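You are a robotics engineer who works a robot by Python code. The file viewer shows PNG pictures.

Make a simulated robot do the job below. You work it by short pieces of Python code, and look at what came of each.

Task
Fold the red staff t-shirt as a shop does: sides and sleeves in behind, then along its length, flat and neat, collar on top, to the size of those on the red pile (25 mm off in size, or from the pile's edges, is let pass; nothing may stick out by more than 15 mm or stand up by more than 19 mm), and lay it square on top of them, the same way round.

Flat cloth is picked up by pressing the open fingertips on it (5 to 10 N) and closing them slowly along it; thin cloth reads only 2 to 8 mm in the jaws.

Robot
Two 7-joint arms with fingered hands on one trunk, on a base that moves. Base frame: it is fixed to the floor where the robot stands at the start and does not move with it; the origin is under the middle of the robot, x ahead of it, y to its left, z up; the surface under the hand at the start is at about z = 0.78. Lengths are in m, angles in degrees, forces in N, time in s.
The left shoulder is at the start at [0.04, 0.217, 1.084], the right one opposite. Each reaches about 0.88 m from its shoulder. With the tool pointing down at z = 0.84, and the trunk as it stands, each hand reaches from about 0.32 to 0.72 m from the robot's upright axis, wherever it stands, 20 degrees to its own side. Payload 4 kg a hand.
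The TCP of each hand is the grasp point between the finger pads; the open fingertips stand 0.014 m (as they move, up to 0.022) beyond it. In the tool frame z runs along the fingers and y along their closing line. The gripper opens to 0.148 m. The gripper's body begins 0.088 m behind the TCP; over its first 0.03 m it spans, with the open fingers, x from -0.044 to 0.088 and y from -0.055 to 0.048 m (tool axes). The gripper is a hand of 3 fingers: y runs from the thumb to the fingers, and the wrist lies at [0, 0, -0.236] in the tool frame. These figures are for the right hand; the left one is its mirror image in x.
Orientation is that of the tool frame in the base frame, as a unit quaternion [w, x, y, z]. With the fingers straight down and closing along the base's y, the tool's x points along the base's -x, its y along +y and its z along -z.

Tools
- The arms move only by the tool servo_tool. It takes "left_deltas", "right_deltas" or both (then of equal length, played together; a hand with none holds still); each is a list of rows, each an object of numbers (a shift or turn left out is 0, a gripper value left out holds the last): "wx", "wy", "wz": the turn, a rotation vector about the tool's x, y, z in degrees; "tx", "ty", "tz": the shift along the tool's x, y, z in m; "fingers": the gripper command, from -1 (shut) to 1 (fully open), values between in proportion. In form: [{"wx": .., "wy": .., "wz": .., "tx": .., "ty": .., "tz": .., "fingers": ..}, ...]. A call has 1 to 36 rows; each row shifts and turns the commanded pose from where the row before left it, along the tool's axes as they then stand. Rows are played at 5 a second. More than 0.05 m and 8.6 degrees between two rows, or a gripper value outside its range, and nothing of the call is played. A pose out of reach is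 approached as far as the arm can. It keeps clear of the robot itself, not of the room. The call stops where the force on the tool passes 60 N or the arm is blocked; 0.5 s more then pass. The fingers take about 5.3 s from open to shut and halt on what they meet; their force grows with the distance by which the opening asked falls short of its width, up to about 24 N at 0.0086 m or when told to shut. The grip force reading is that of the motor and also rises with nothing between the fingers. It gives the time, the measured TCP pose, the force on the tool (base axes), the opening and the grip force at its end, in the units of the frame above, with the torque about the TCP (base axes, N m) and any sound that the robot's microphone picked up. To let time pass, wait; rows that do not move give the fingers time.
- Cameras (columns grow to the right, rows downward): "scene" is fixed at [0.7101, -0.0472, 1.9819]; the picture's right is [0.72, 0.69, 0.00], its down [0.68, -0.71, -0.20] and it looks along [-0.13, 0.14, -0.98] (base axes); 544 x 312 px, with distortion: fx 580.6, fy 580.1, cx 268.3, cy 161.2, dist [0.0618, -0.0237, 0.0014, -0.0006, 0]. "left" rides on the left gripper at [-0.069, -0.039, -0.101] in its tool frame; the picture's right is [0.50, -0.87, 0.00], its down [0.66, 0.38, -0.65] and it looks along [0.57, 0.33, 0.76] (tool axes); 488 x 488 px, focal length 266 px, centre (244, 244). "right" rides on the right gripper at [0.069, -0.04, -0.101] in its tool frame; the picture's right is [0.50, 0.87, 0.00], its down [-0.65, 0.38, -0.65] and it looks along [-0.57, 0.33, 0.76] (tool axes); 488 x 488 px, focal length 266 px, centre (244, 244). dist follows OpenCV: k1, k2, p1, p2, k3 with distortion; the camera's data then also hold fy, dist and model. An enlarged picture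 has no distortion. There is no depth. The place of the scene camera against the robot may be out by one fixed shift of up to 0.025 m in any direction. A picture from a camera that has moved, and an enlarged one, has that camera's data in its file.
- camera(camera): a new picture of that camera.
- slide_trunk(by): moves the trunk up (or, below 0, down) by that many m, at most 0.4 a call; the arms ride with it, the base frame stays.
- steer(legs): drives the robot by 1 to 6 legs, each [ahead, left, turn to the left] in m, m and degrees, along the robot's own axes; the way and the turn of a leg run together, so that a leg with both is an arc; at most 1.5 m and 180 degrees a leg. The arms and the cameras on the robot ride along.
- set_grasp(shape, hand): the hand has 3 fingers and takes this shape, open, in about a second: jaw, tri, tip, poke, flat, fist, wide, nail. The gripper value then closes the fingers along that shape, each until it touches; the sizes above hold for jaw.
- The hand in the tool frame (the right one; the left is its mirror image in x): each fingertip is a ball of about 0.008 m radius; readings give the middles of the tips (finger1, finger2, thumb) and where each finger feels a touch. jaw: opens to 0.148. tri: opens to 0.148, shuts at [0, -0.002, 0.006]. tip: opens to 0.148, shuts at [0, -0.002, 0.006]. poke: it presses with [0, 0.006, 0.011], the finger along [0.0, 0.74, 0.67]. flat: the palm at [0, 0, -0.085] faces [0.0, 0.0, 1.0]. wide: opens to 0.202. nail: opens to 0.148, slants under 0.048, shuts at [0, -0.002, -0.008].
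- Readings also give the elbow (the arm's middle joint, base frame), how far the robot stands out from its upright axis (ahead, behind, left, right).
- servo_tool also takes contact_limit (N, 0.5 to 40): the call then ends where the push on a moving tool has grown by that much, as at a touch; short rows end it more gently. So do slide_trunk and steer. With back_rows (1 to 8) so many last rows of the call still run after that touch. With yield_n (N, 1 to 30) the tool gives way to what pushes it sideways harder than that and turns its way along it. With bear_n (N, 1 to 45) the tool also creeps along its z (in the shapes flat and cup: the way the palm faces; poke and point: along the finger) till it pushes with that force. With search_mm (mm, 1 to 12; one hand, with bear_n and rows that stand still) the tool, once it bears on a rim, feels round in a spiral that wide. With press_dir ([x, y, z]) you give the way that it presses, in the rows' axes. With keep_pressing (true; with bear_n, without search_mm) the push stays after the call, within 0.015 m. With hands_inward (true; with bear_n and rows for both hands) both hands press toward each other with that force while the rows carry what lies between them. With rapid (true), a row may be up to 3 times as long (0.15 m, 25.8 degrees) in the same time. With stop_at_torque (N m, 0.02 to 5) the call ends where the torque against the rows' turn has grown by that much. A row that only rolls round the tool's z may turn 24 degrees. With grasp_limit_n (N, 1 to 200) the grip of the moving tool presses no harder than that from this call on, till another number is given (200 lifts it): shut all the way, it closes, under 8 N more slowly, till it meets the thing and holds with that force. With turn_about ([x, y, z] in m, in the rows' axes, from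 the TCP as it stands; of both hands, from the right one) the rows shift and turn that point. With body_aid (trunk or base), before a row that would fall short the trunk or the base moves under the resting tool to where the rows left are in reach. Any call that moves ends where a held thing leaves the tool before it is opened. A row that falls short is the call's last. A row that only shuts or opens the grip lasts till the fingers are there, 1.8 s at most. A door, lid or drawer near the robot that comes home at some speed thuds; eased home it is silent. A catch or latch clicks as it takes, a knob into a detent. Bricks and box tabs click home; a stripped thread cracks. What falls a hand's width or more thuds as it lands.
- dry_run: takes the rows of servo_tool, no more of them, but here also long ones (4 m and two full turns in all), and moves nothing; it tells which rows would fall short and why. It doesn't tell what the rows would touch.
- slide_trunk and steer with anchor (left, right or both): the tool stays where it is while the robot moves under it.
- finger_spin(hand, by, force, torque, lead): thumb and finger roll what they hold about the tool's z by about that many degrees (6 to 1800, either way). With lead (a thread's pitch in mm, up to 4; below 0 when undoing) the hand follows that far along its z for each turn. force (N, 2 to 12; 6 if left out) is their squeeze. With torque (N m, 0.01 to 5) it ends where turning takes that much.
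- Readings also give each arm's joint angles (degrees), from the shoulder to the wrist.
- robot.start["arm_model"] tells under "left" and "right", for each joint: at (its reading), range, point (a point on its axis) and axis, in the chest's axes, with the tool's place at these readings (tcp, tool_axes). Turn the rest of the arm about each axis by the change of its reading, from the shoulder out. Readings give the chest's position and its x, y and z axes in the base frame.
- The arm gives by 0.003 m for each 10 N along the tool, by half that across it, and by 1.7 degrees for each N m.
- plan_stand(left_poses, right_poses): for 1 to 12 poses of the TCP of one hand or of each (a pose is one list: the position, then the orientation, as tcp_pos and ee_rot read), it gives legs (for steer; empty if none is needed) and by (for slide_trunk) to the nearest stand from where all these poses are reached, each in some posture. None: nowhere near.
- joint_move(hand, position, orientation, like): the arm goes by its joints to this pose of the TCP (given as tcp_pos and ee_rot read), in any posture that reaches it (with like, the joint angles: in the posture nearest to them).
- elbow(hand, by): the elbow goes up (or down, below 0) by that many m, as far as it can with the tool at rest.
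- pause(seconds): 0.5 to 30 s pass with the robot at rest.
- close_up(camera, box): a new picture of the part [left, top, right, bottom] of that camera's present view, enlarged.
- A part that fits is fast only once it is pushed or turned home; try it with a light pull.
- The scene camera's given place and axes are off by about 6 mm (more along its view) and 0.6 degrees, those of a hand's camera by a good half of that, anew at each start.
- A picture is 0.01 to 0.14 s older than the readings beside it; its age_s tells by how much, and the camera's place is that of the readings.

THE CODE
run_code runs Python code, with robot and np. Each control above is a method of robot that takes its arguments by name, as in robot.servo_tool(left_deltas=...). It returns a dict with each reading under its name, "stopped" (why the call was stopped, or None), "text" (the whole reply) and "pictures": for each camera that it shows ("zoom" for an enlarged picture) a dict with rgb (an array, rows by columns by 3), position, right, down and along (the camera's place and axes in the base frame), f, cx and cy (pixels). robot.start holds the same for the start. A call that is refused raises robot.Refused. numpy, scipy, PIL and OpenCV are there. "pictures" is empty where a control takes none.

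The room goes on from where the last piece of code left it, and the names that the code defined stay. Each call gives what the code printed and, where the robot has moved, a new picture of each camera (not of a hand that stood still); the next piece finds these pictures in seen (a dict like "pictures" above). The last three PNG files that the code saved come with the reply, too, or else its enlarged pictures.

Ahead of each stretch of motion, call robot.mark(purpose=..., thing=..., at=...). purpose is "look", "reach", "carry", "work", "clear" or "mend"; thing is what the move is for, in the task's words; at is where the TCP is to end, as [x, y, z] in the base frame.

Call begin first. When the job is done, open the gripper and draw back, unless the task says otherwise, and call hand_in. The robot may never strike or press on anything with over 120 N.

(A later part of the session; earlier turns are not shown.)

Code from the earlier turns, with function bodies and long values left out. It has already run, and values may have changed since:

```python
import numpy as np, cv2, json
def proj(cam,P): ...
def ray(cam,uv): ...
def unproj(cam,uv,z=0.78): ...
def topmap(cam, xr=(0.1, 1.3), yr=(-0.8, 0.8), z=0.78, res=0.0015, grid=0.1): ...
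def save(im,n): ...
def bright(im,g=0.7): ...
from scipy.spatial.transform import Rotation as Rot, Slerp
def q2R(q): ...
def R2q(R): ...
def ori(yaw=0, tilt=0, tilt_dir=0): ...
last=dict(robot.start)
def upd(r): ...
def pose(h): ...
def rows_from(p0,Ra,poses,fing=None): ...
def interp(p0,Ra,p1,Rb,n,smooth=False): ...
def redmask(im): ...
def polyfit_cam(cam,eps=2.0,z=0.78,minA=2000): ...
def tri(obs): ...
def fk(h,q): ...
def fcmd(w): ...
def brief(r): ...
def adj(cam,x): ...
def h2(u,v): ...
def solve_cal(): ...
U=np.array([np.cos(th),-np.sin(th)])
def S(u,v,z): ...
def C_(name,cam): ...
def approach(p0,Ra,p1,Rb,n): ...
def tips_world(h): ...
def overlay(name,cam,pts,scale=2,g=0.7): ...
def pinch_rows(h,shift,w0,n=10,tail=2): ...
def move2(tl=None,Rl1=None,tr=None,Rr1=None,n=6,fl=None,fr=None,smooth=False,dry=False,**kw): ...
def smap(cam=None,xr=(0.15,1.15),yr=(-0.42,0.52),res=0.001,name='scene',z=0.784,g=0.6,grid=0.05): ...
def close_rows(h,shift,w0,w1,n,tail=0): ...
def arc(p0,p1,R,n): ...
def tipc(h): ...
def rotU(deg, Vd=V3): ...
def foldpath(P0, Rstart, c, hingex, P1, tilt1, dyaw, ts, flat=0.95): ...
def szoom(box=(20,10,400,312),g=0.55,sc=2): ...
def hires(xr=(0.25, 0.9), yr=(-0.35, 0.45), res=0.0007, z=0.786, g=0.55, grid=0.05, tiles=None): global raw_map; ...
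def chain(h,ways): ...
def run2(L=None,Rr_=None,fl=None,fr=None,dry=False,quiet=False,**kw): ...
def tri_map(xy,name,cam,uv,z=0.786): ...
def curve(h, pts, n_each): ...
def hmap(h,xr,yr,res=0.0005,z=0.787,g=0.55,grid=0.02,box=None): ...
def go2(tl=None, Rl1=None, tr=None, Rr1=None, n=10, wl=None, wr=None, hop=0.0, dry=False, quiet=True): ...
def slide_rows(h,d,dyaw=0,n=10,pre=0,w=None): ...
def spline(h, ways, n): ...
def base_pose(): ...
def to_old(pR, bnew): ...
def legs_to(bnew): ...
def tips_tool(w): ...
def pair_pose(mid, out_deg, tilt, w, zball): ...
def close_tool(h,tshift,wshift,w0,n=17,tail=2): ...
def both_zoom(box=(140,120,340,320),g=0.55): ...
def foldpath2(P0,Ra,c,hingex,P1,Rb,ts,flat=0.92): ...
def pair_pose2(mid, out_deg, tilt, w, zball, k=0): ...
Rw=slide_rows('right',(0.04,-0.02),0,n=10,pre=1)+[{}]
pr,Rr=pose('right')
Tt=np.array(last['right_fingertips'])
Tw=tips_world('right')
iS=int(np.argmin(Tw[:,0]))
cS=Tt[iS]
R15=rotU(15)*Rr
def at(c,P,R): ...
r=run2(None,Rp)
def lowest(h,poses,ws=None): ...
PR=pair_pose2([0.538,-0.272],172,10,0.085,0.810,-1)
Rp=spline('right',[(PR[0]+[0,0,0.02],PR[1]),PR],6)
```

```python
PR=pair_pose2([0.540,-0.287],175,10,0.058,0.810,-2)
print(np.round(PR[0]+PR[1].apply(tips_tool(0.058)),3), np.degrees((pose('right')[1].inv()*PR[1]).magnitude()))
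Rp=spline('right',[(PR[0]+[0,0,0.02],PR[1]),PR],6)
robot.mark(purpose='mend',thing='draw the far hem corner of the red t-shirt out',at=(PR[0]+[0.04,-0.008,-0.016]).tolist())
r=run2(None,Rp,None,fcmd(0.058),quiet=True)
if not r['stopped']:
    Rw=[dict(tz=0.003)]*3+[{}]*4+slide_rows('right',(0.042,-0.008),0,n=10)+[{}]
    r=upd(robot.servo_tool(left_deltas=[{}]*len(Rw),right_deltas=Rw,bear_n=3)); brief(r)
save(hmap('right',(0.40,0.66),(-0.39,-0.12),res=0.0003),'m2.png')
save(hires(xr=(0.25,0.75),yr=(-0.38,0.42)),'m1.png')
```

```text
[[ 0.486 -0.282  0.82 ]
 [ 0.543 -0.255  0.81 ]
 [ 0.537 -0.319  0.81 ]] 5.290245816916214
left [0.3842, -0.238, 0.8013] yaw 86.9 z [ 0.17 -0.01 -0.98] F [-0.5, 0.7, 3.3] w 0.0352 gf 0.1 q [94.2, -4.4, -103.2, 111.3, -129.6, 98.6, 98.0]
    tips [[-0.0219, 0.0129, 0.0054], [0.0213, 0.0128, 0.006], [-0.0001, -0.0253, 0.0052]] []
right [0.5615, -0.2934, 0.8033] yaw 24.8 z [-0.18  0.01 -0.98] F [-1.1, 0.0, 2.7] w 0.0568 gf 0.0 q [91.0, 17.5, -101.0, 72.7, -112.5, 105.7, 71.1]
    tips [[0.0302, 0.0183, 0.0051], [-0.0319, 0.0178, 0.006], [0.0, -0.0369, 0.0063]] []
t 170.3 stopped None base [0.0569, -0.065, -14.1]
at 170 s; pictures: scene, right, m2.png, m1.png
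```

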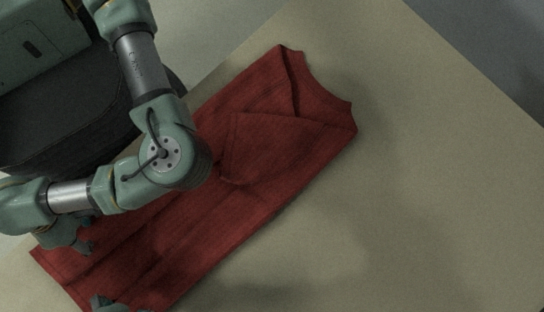

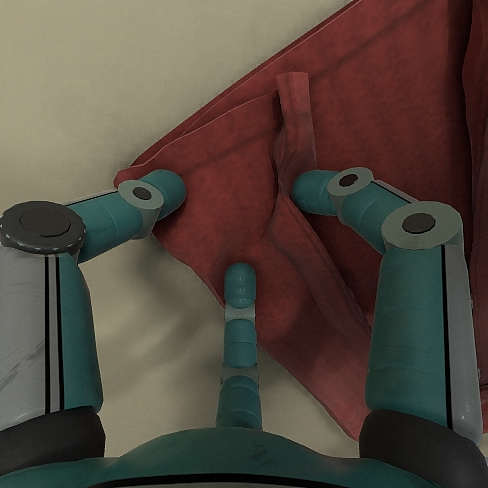

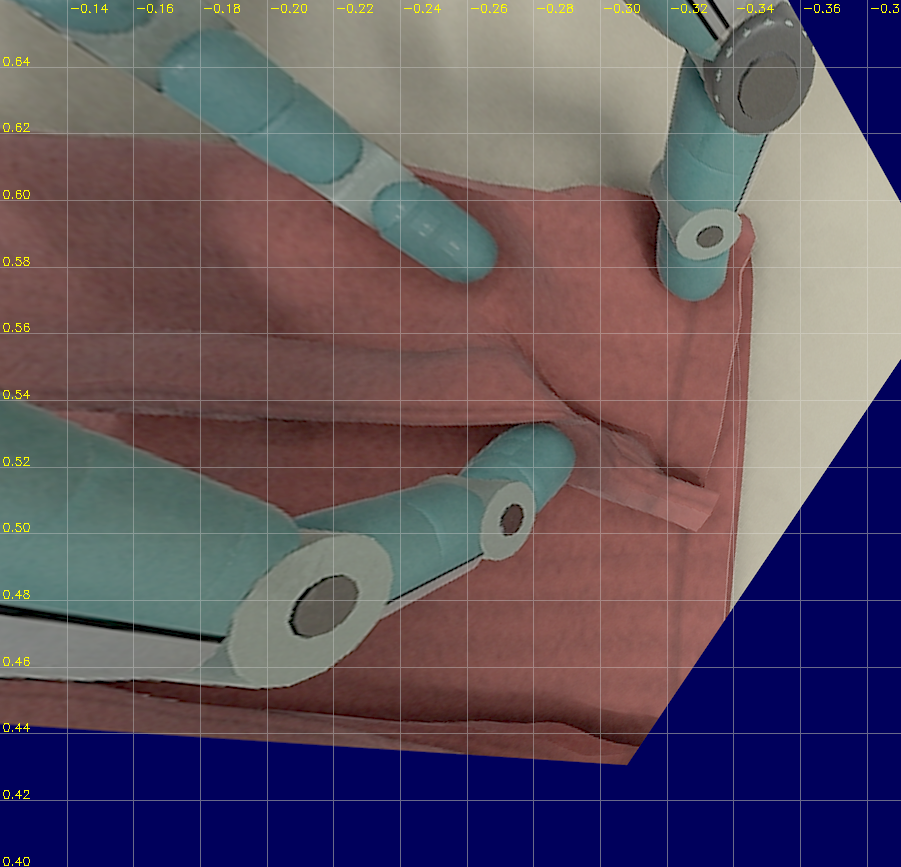

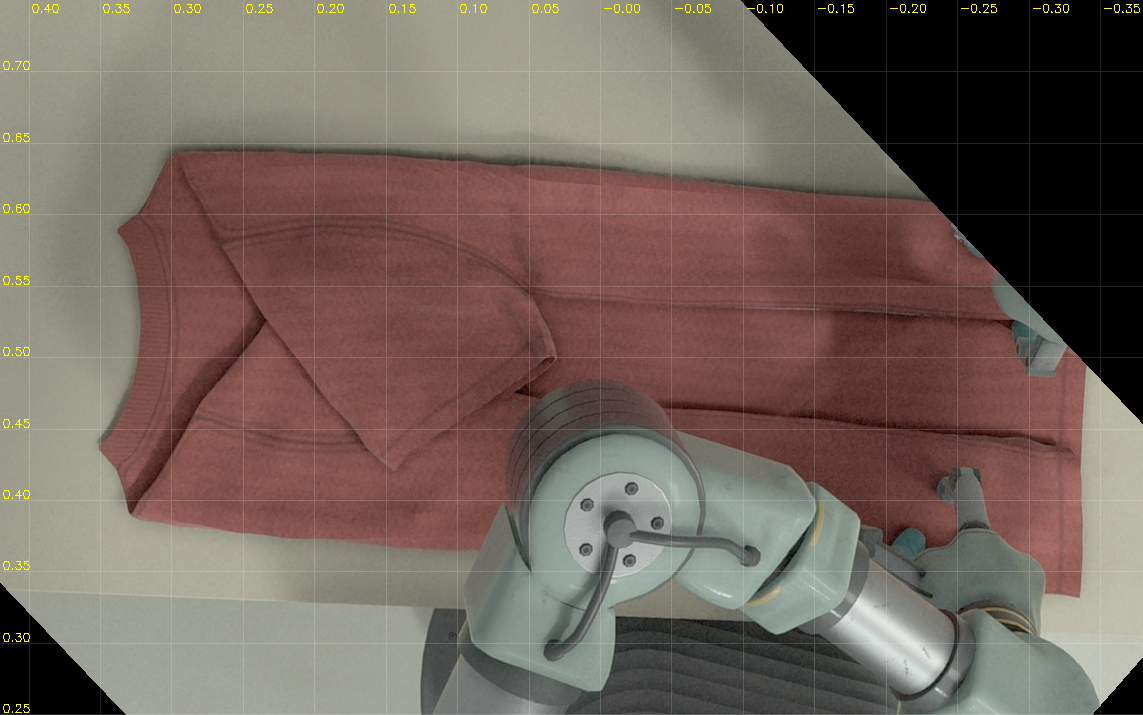

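```python
H0=np.array([0.467,-0.34]); a0=np.radians(86.1); vv=np.array([np.cos(a0),np.sin(a0)]); uu=np.array([vv[1],-vv[0]])
Cc=H0+0.345*vv
def edgeX(p): return (p[0]-(0.3215+0.043*p[1]))*0.999
cl0=H0+0.395*vv+0.044*uu; cr0=H0+0.15*vv-0.016*uu
print(cl0,cr0,edgeX(Cc))
def turn_pose(c0,yaw0,th,z):
    Xc=max(edgeX(Cc),0.022+0.345*np.sin(th)+0.135*np.cos(th)) if th>0 else edgeX(Cc)
    C=Cc+(Xc-edgeX(Cc))*U
    Rz=Rot.from_euler('z',-th)
    return np.r_[C+Rz.apply(np.r_[c0-Cc,0])[:2],z], ori(yaw0-np.degrees(th))
ths=np.radians(88.5)*np.array([0.7*t+0.3*(3*t*t-2*t**3) for t in np.linspace(0,1,27)[1:]])
TL=[turn_pose(cl0,26.1,t,0.80) for t in ths]; TR=[turn_pose(cr0,86.1,t,0.80) for t in ths]
pl,Rl=pose('left'); pr,Rr=pose('right')
L=spline('left',[(pl+[0,0.003,0.035],Rl),(np.r_[cl0+[-0.005,-0.01],0.85],ori(26.1)),(np.r_[cl0,0.815],ori(26.1))],15); L+=[L[-1]]*2
Rp=spline('right',[(pr+[0.003,0,0.04],Rr),([0.55,-0.27,0.86],ori(55)),(np.r_[cr0,0.845],ori(86.1)),(np.r_[cr0,0.815],ori(86.1))],17)
print([round(float(np.linalg.norm(a[0]-b[0])),3) for a,b in zip(L,Rp)])
def steps(h,ps):
    rs=rows_from(*pose(h),ps); return round(max(np.linalg.norm([r['tx'],r['ty'],r['tz']]) for r in rs),4), round(max(np.linalg.norm([r['wx'],r['wy'],r['wz']]) for r in rs),1)
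print(steps('left',L),steps('right',Rp),TL[-1][0],TR[-1][0])
run2(L+TL[1::2],Rp+TR[1::2],dry=True)
```

```text
[0.53776415 0.05109262] [ 0.46123935 -0.18925911] 0.16861584437398147
[0.188, 0.19, 0.19, 0.187, 0.183, 0.181, 0.184, 0.19, 0.198, 0.207, 0.218, 0.229, 0.239, 0.247, 0.254, 0.253, 0.252]
(np.float64(0.0375), np.float64(5.6)) (np.float64(0.0218), np.float64(7.0)) [ 0.74019424 -0.05048056  0.8       ] [0.49792169 0.01972635 0.8       ]
right hand would fall short: row 27 (row 27: the arm would meet the other arm; short by 0.008 m and 2.0 degrees; no clear posture reaches the last pose from here; it does with the base -0.141 m ahead and 0.141 to the left; with body_aid the robot looks for a place from which the rows are in reach)
left fingertips at the last pose, as now bent (base frame): [[0.762, -0.063, 0.794], [0.742, -0.024, 0.794], [0.718, -0.061, 0.794]]
right fingertips at the last pose, as now bent (base frame): [[0.468, 0.039, 0.795], [0.531, 0.037, 0.794], [0.497, -0.017, 0.794]]
at 170 s; pictures: scene
```

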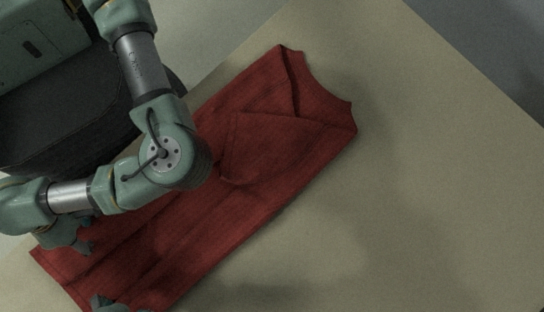

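```python
cl0=H0+0.375*vv-0.016*uu; cr0=H0+0.125*vv+0.044*uu
TL=[turn_pose(cl0,86.1,t,0.80) for t in ths]; TR=[turn_pose(cr0,26.1,t,0.80) for t in ths]
L=spline('left',[(pl+[0,0.003,0.035],Rl),(np.r_[cl0+[-0.01,-0.02],0.85],ori(86.1)),(np.r_[cl0,0.815],ori(86.1))],13); L+=[L[-1]]*2
Rp=spline('right',[(pr+[0.003,0,0.035],Rr),(np.r_[cr0+[0.02,-0.03],0.85],ori(26.1)),(np.r_[cr0,0.815],ori(26.1))],9)
Rp=interp(pr,Rr,Rp[0][0],Rp[0][1],7)+Rp[1:]
print([round(float(np.linalg.norm(a[0]-b[0])),3) for a,b in zip(L,Rp)])
print(steps('left',L),steps('right',Rp),TL[-1][0],TR[-1][0])
run2(L+TL[1::2],Rp+TR[1::2],dry=True)
```

```text
[0.187, 0.19, 0.191, 0.195, 0.203, 0.217, 0.237, 0.261, 0.282, 0.291, 0.289, 0.284, 0.279, 0.267, 0.257]
(np.float64(0.0397), np.float64(1.2)) (np.float64(0.0193), np.float64(2.7)) [0.72272433 0.01030433 0.8       ] [ 0.47043108 -0.03917413  0.8       ]
right hand would fall short: row 28 (row 28: joint 5, 7 at its end (1 is at the shoulder); short by 0.018 m and 4.0 degrees; no clear posture reaches the last pose from here; it does with the base 0.1 m ahead and 0.0 to the left and the trunk moved by 0.15; it does with the tool turned by [27.0, 14.0, 0.0] degrees about the base axes; with body_aid the robot looks for a place from which the rows are in reach)
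left fingertips at the last pose, as now bent (base frame): [[0.745, 0.023, 0.794], [0.701, 0.025, 0.794], [0.722, -0.014, 0.794]]
right fingertips at the last pose, as now bent (base frame): [[0.473, -0.003, 0.795], [0.502, -0.059, 0.794], [0.438, -0.056, 0.794]]
at 170 s; pictures: scene
```

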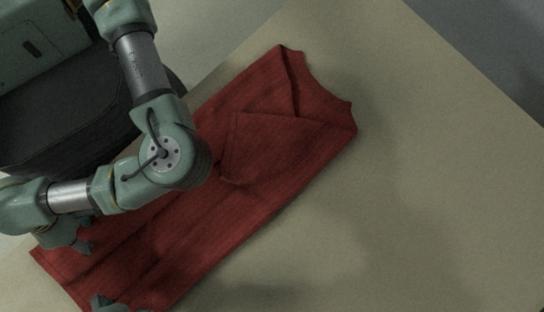

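```python
cr0=H0+0.125*vv+0.038*uu
TR=[turn_pose(cr0,40,t,0.80) for t in ths]
Rp=spline('right',[(pr+[0.003,0,0.035],Rr),(np.r_[cr0+[0.02,-0.03],0.85],ori(40)),(np.r_[cr0,0.815],ori(40))],9)
Rp=interp(pr,Rr,Rp[0][0],Rp[0][1],7)+Rp[1:]
t=robot.dry_run(left_deltas=rows_from(pl,Rl,L+TL[1::2]),right_deltas=rows_from(pr,Rr,Rp+TR[1::2]))['text']; print(t)
if t.startswith('every'):
    robot.mark(purpose='reach',thing='red t-shirt (to turn it on the table)',at=np.r_[cr0,0.80].tolist())
    r=run2(L,Rp,[None]*4+[1.0]*11,[None]*9+[1.0]*6,quiet=True)
    if not r['stopped']:
        Lr=[dict(tz=0.003)]*3+[{}]*5
        r=upd(robot.servo_tool(left_deltas=Lr,right_deltas=Lr,bear_n=6)); brief(r)
    save(hires(xr=(0.25,0.75),yr=(-0.38,0.42)),'m1.png')
```

```text
every row is in reach
left fingertips at the last pose, as now bent (base frame): [[0.745, 0.023, 0.794], [0.701, 0.025, 0.794], [0.722, -0.014, 0.794]]
right fingertips at the last pose, as now bent (base frame): [[0.464, 0.002, 0.795], [0.506, -0.045, 0.794], [0.443, -0.058, 0.793]]
left [0.4765, 0.0356, 0.7975] yaw 86.0 z [ 0.01 -0.   -1.  ] F [0.4, 0.5, 5.7] w 0.1477 gf 0.1 q [95.2, 46.5, -107.4, 129.3, -123.9, 92.1, 65.9]
    tips [[-0.0708, 0.0417, 0.0051], [0.0714, 0.0416, 0.0062], [0.0001, -0.0828, 0.0061]] []
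right [0.5132, -0.2185, 0.7982] yaw 39.7 z [-0.  0. -1.] F [-0.6, -0.4, 2.7] w 0.1465 gf 0.2 q [89.6, 18.7, -98.3, 98.2, -121.5, 97.7, 85.8]
    tips [[0.0713, 0.0407, 0.0062], [-0.0711, 0.0411, 0.006], [-0.0003, -0.0823, 0.0044]] []
t 176.6 stopped None base [0.0569, -0.065, -14.1]
at 177 s; pictures: scene, right, left, m1.png
```

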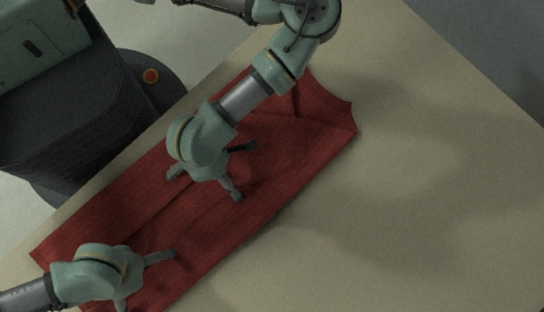

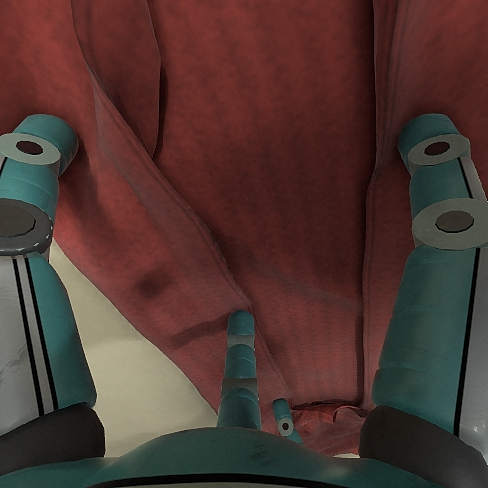

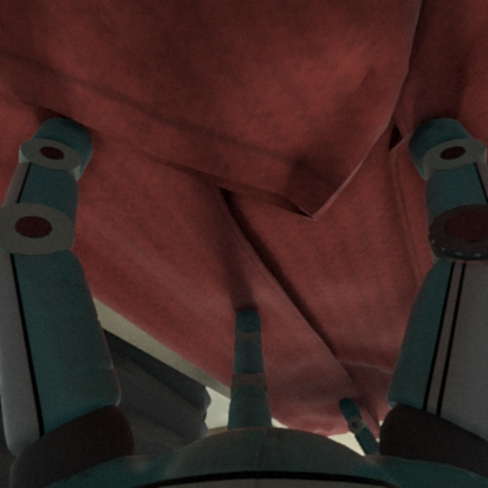

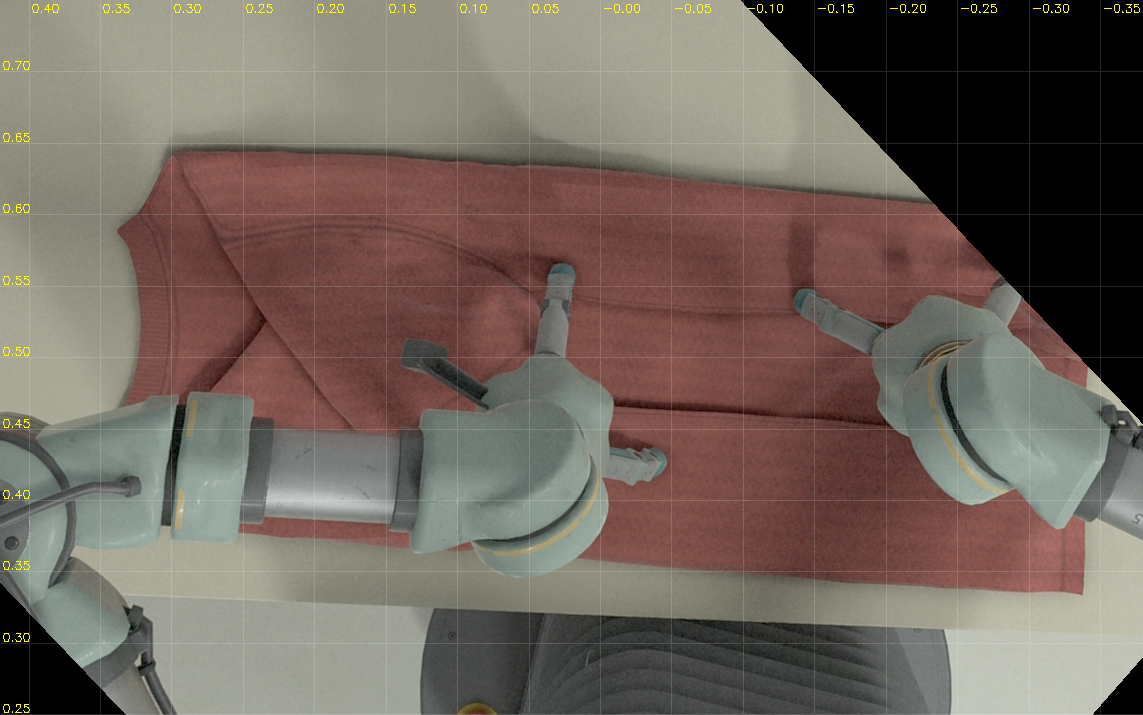

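```python
def flat_z(h,ps):
    z=pose(h)[0][2]; return [(np.r_[p[:2],z],R) for p,R in ps]
robot.mark(purpose='work',thing='turn the red t-shirt so that its hem lies at the table edge',at=TR[-1][0].tolist())
r=run2(flat_z('left',TL[:10]),flat_z('right',TR[:10]),bear_n=6)
```

```text
left [0.6478, 0.0316, 0.7974] yaw 53.9 z [-0. -0. -1.] F [-1.5, -0.1, 6.0] w 0.1467 gf 0.1 q [97.0, 37.6, -110.9, 88.2, -109.2, 87.6, 1.1]
    tips [[-0.0708, 0.0417, 0.0051], [0.0714, 0.0416, 0.0062], [-0.0001, -0.0822, 0.0054]] []
right [0.5429, -0.2024, 0.7976] yaw 7.8 z [ 0.  0. -1.] F [0.2, -1.2, 5.8] w 0.1472 gf 0.1 q [87.0, 14.2, -94.5, 89.4, -124.9, 102.1, 111.7]
    tips [[0.0713, 0.0407, 0.0062], [-0.0703, 0.0405, 0.0063], [0.0001, -0.0816, 0.0063]] []
t 179.2 stopped None base [0.0569, -0.065, -14.1]
at 179 s; pictures: scene, right, left
```

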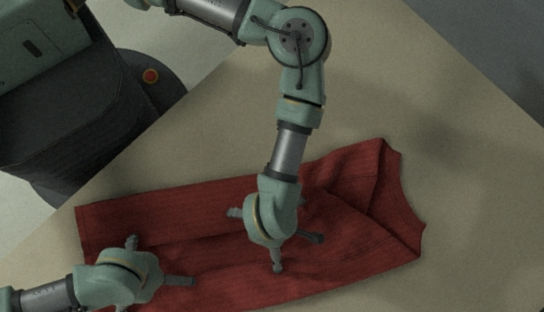

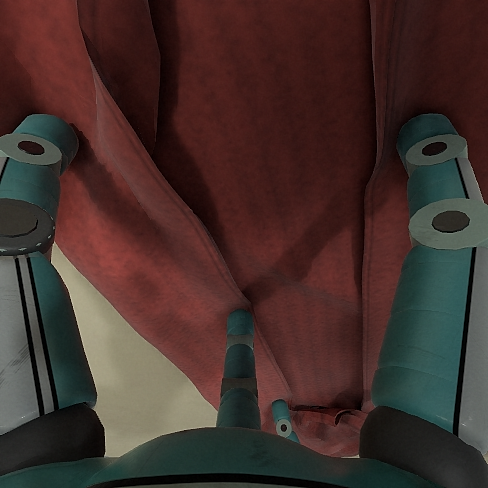

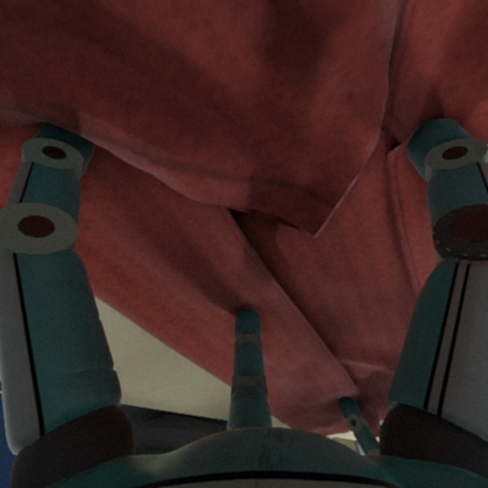

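```python
ALLT=[(x0,y0,x0+190,y0+112) for x0 in (0,120,240,354) for y0 in (0,100,200)]
save(hires(xr=(0.28,1.0),yr=(-0.35,0.4),tiles=ALLT),'m1.png')
```

```text
at 179 s; pictures: m1.png
```

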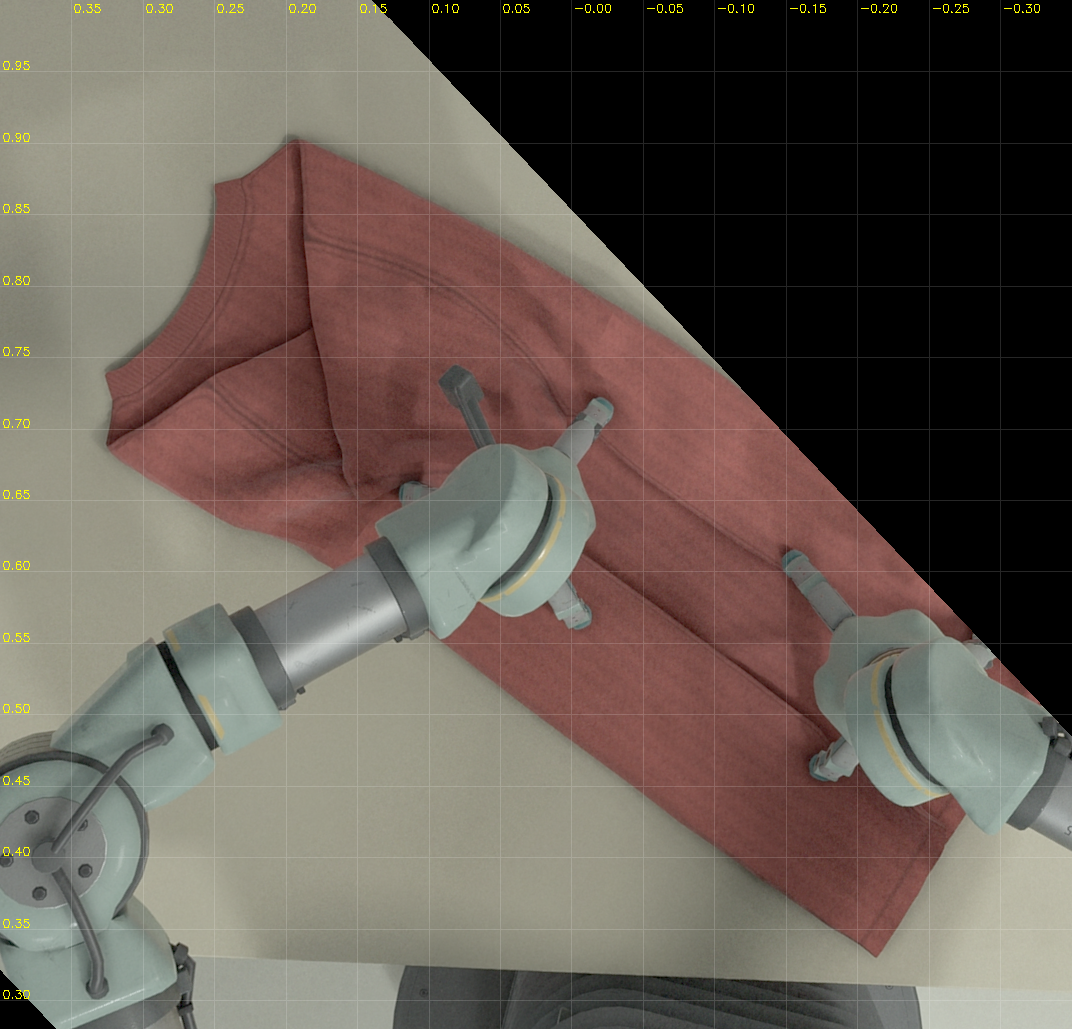

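```python
r=run2(flat_z('left',TL[10:18]),flat_z('right',TR[10:18]),bear_n=6)
save(hires(xr=(0.28,1.08),yr=(-0.3,0.4),tiles=ALLT),'m1.png')
```

```text
left [0.7344, 0.0206, 0.7972] yaw 22.7 z [ 0.  0. -1.] F [-1.1, 0.0, 4.9] w 0.1467 gf 0.2 q [94.8, 26.3, -112.6, 58.6, -101.7, 88.9, -49.7]
    tips [[-0.0708, 0.0417, 0.0051], [0.0716, 0.0397, 0.0055], [0.0005, -0.0829, 0.0048]] []
right [0.5253, -0.1252, 0.7972] yaw -23.7 z [-0. -0. -1.] F [0.9, -2.3, 6.8] w 0.1479 gf 0.0 q [83.4, 5.1, -89.9, 89.0, -131.7, 108.7, 148.5]
    tips [[0.0713, 0.0407, 0.0062], [-0.0715, 0.0407, 0.0061], [0.0001, -0.0816, 0.0063]] []
t 181.4 stopped None base [0.0569, -0.065, -14.1]
at 182 s; pictures: scene, right, left, m1.png
```

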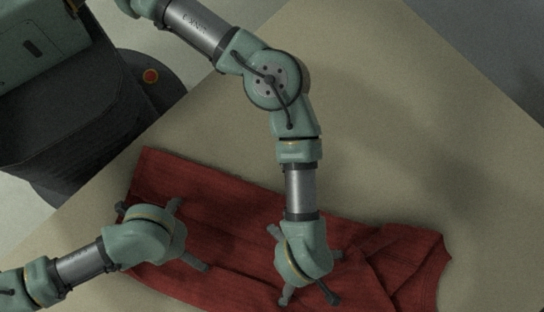

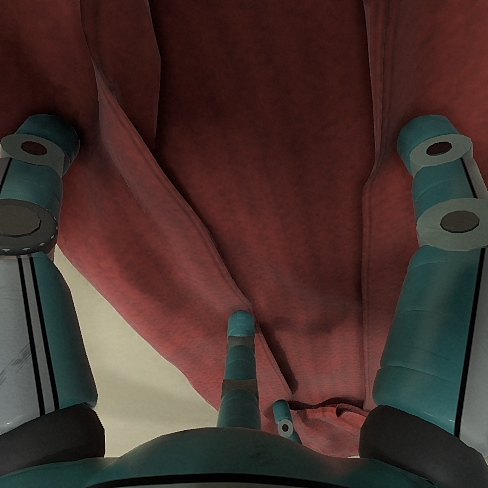

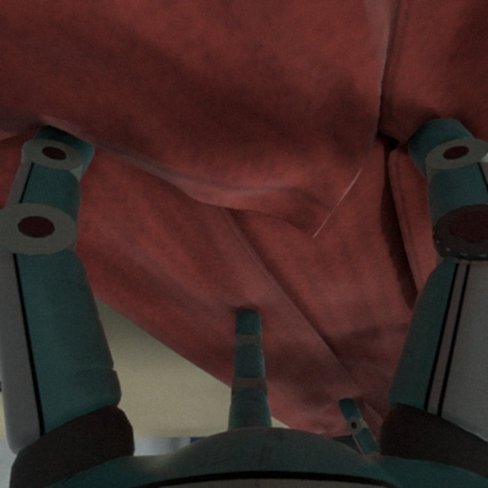

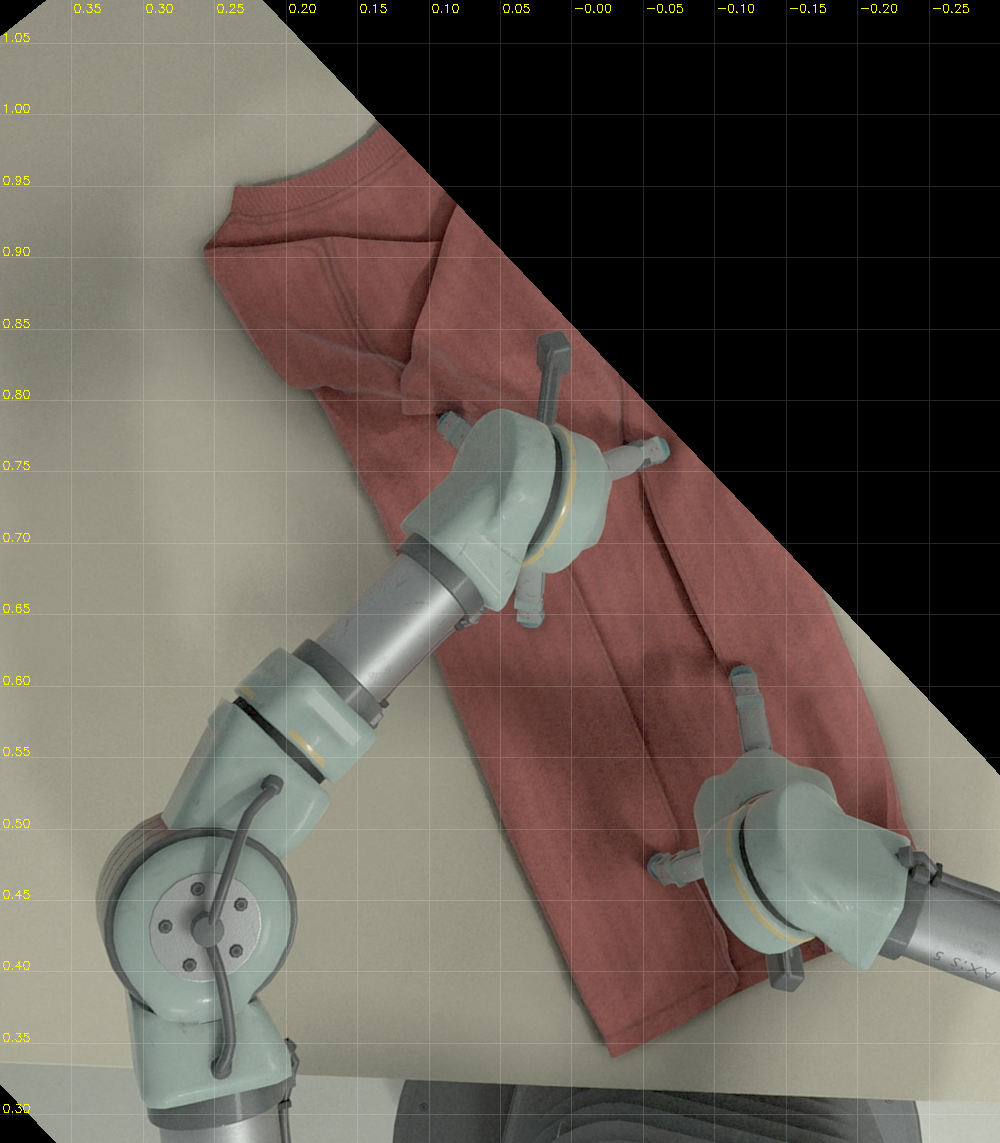

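```python
b=base_pose(); Pv=np.array([0.965,0.165]); dth=np.radians(-27)
bn=Pv+Rot.from_euler('z',dth).apply(np.r_[b[:2]-Pv,0])[:2]+[-0.024,0]
bnew=np.r_[bn,b[2]+dth]; print(bnew,legs_to(bnew))
robot.mark(purpose='work',thing='turn the red t-shirt so that its hem lies at the table edge',at=[0.417,0.106,0.797])
r=upd(robot.steer(legs=legs_to(bnew))); brief(r)
save(hires(xr=(0.2,1.08),yr=(-0.15,0.45),tiles=ALLT),'m1.png')
```

```text
[ 0.02745916  0.37233727 -0.71733032] [[-0.23083716011957317, 0.3774124557471877, -27.0]]
left [0.6748, 0.1398, 0.7973] yaw -4.9 z [ 0. -0. -1.] F [0.7, -1.1, 6.0] w 0.1477 gf 0.1 q [94.8, 26.2, -112.6, 58.4, -101.6, 88.9, -50.1]
    tips [[-0.0708, 0.0417, 0.0051], [0.0708, 0.0418, 0.0063], [-0.0009, -0.0823, 0.0059]] []
right [0.4216, 0.1074, 0.7972] yaw -51.1 z [-0. -0. -1.] F [0.0, -1.0, 5.7] w 0.147 gf 0.1 q [83.4, 5.1, -89.9, 89.1, -131.8, 108.7, 148.6]
    tips [[0.0713, 0.0407, 0.0062], [-0.0715, 0.0407, 0.0061], [0.0001, -0.0816, 0.0063]] []
t 196.9 stopped None base [0.0382, 0.3778, -41.6]
at 197 s; pictures: scene, right, left, m1.png
```

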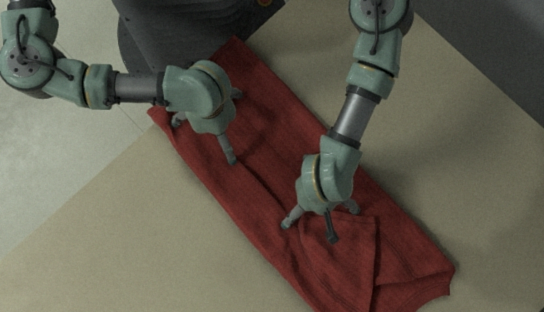

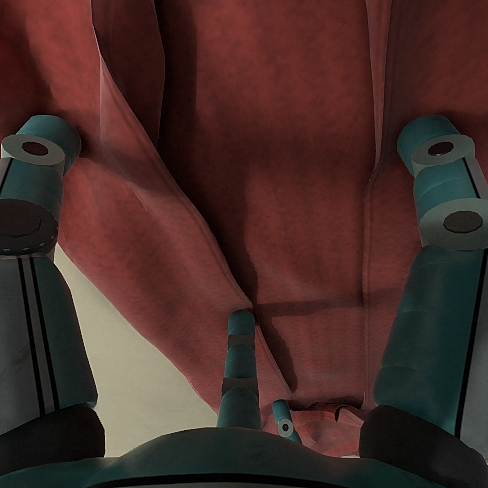

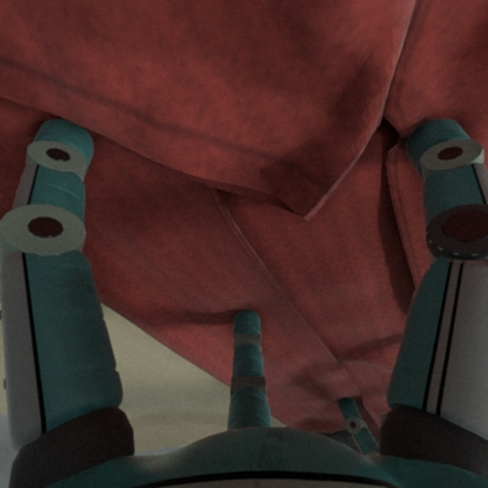

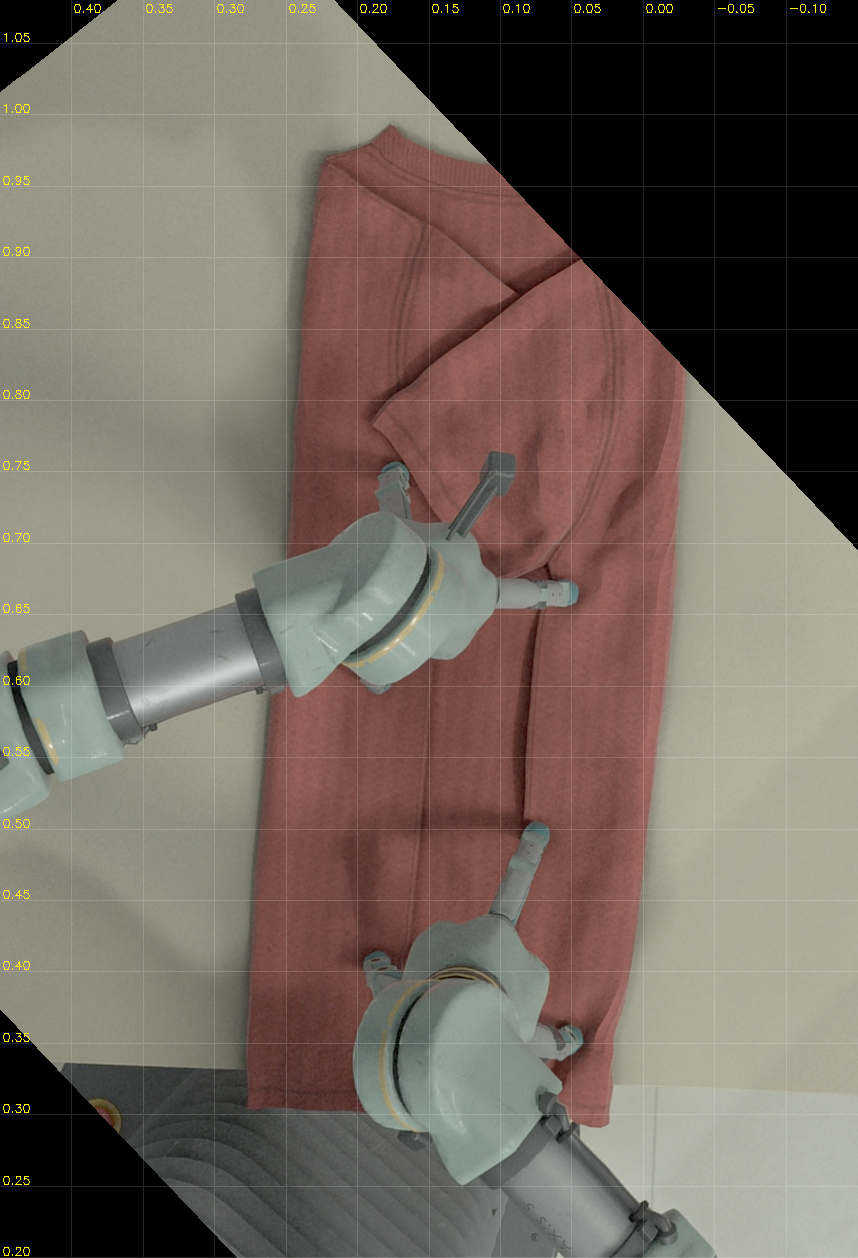

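```python
robot.mark(purpose='work',thing='slide the hem of the red t-shirt over the table edge',at=[0.401,0.108,0.797])
r=upd(robot.servo_tool(left_deltas=slide_rows('left',-0.021*U,0,n=4),right_deltas=slide_rows('right',-0.021*U,0,n=4),bear_n=5))
pl,Rl=pose('left'); pr,Rr=pose('right')
robot.mark(purpose='reach',thing='hem of the red t-shirt',at=[0.30,0.07,0.785])
L=spline('left',[(pl+[0,0,0.04],Rl),([0.60,0.20,0.90],ori(50))],10); Rp=spline('right',[(pr+[0,0,0.04],Rr),([0.42,0.02,0.90],ori(-10))],10)
print(steps('left',L),steps('right',Rp)); run2(L,Rp,dry=True)
f=[None]*3+[fcmd(0.075)]*7
r=run2(L,Rp,f,f,quiet=True)
bnew=np.array([-0.29,0.19,np.radians(-4)]); print(legs_to(bnew))
r=upd(robot.steer(legs=legs_to(bnew))); brief(r)
save(hires(xr=(0.2,1.08),yr=(-0.15,0.45),tiles=ALLT),'m1.png')
```

```text
(np.float64(0.0252), np.float64(7.5)) (np.float64(0.0224), np.float64(5.7))
every row is in reach
left fingertips at the last pose, as now bent (base frame): [[0.613, 0.281, 0.893], [0.521, 0.173, 0.892], [0.66, 0.148, 0.891]]
right fingertips at the last pose, as now bent (base frame): [[0.357, 0.075, 0.892], [0.496, 0.048, 0.892], [0.405, -0.059, 0.891]]
[[-0.23399507244917533, -0.3056718526406103, 37.6]]
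left [0.2611, 0.3923, 0.8981] yaw 86.8 z [ 0.  0. -1.] F [0.2, 0.3, 0.2] w 0.0745 gf 0.3 q [108.0, 39.6, -109.2, 91.5, -106.8, 98.9, 19.6]
    tips [[-0.0391, 0.022, 0.0056], [0.0385, 0.0221, 0.0064], [-0.0005, -0.0449, 0.0059]] []
right [0.226, 0.1415, 0.8976] yaw 26.9 z [-0. -0. -1.] F [-0.5, -0.6, 0.4] w 0.0747 gf 0.0 q [98.2, 12.4, -93.0, 83.9, -117.1, 108.8, 94.9]
    tips [[0.0384, 0.0225, 0.006], [-0.0381, 0.0227, 0.0061], [-0.0003, -0.0457, 0.0057]] []
t 205.4 stopped None base [-0.2932, 0.1949, -4.7]
at 205 s; pictures: scene, right, left, m1.png
```

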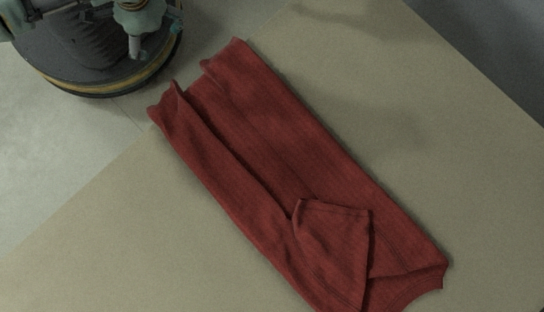

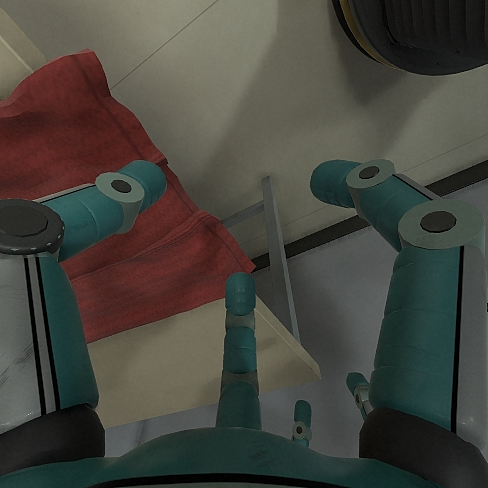

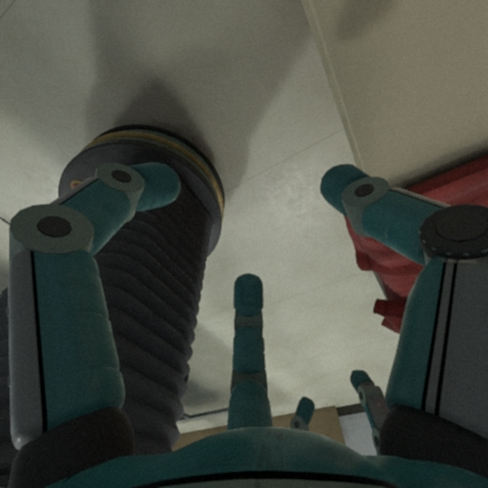

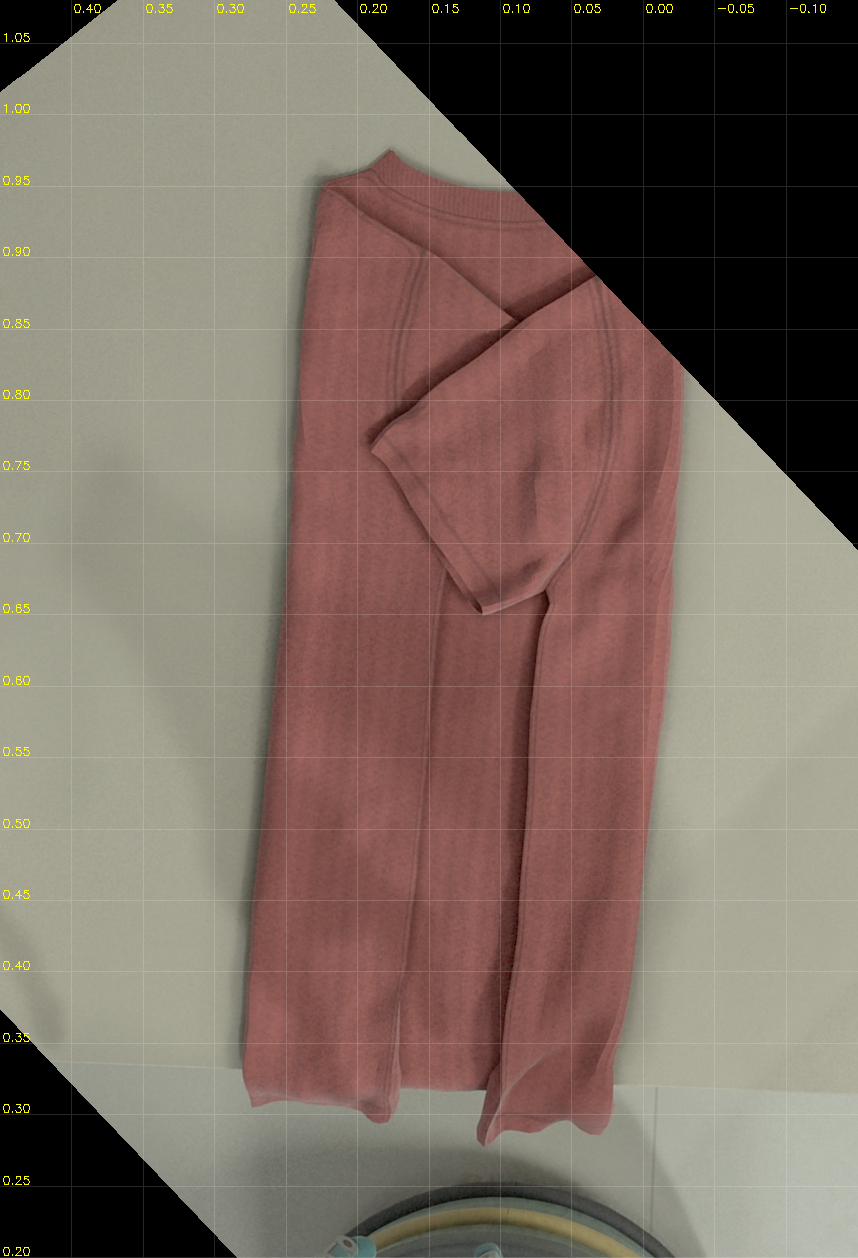

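```python
zr=robot.close_up(camera='right',box=[0,30,280,310])['pictures']['zoom']
zl=robot.close_up(camera='left',box=[290,150,488,348])['pictures']['zoom']
save(np.hstack([cv2.resize(bright(i['rgb'],0.5),None,fx=1.6,fy=1.6,interpolation=cv2.INTER_CUBIC) for i in (zr,zl)]),'z1.png')
zs=robot.close_up(camera='scene',box=[135,25,265,130])['pictures']['zoom']
save(cv2.resize(bright(zs['rgb'],0.5),None,fx=2.4,fy=2.4,interpolation=cv2.INTER_CUBIC),'z2.png')
zr2=robot.close_up(camera='right',box=[190,160,350,400])['pictures']['zoom']
save(cv2.resize(bright(zr2['rgb'],0.5),None,fx=1.6,fy=1.6,interpolation=cv2.INTER_CUBIC),'z3.png')
```

```text
at 205 s; pictures: z1.png, z2.png, z3.png
```

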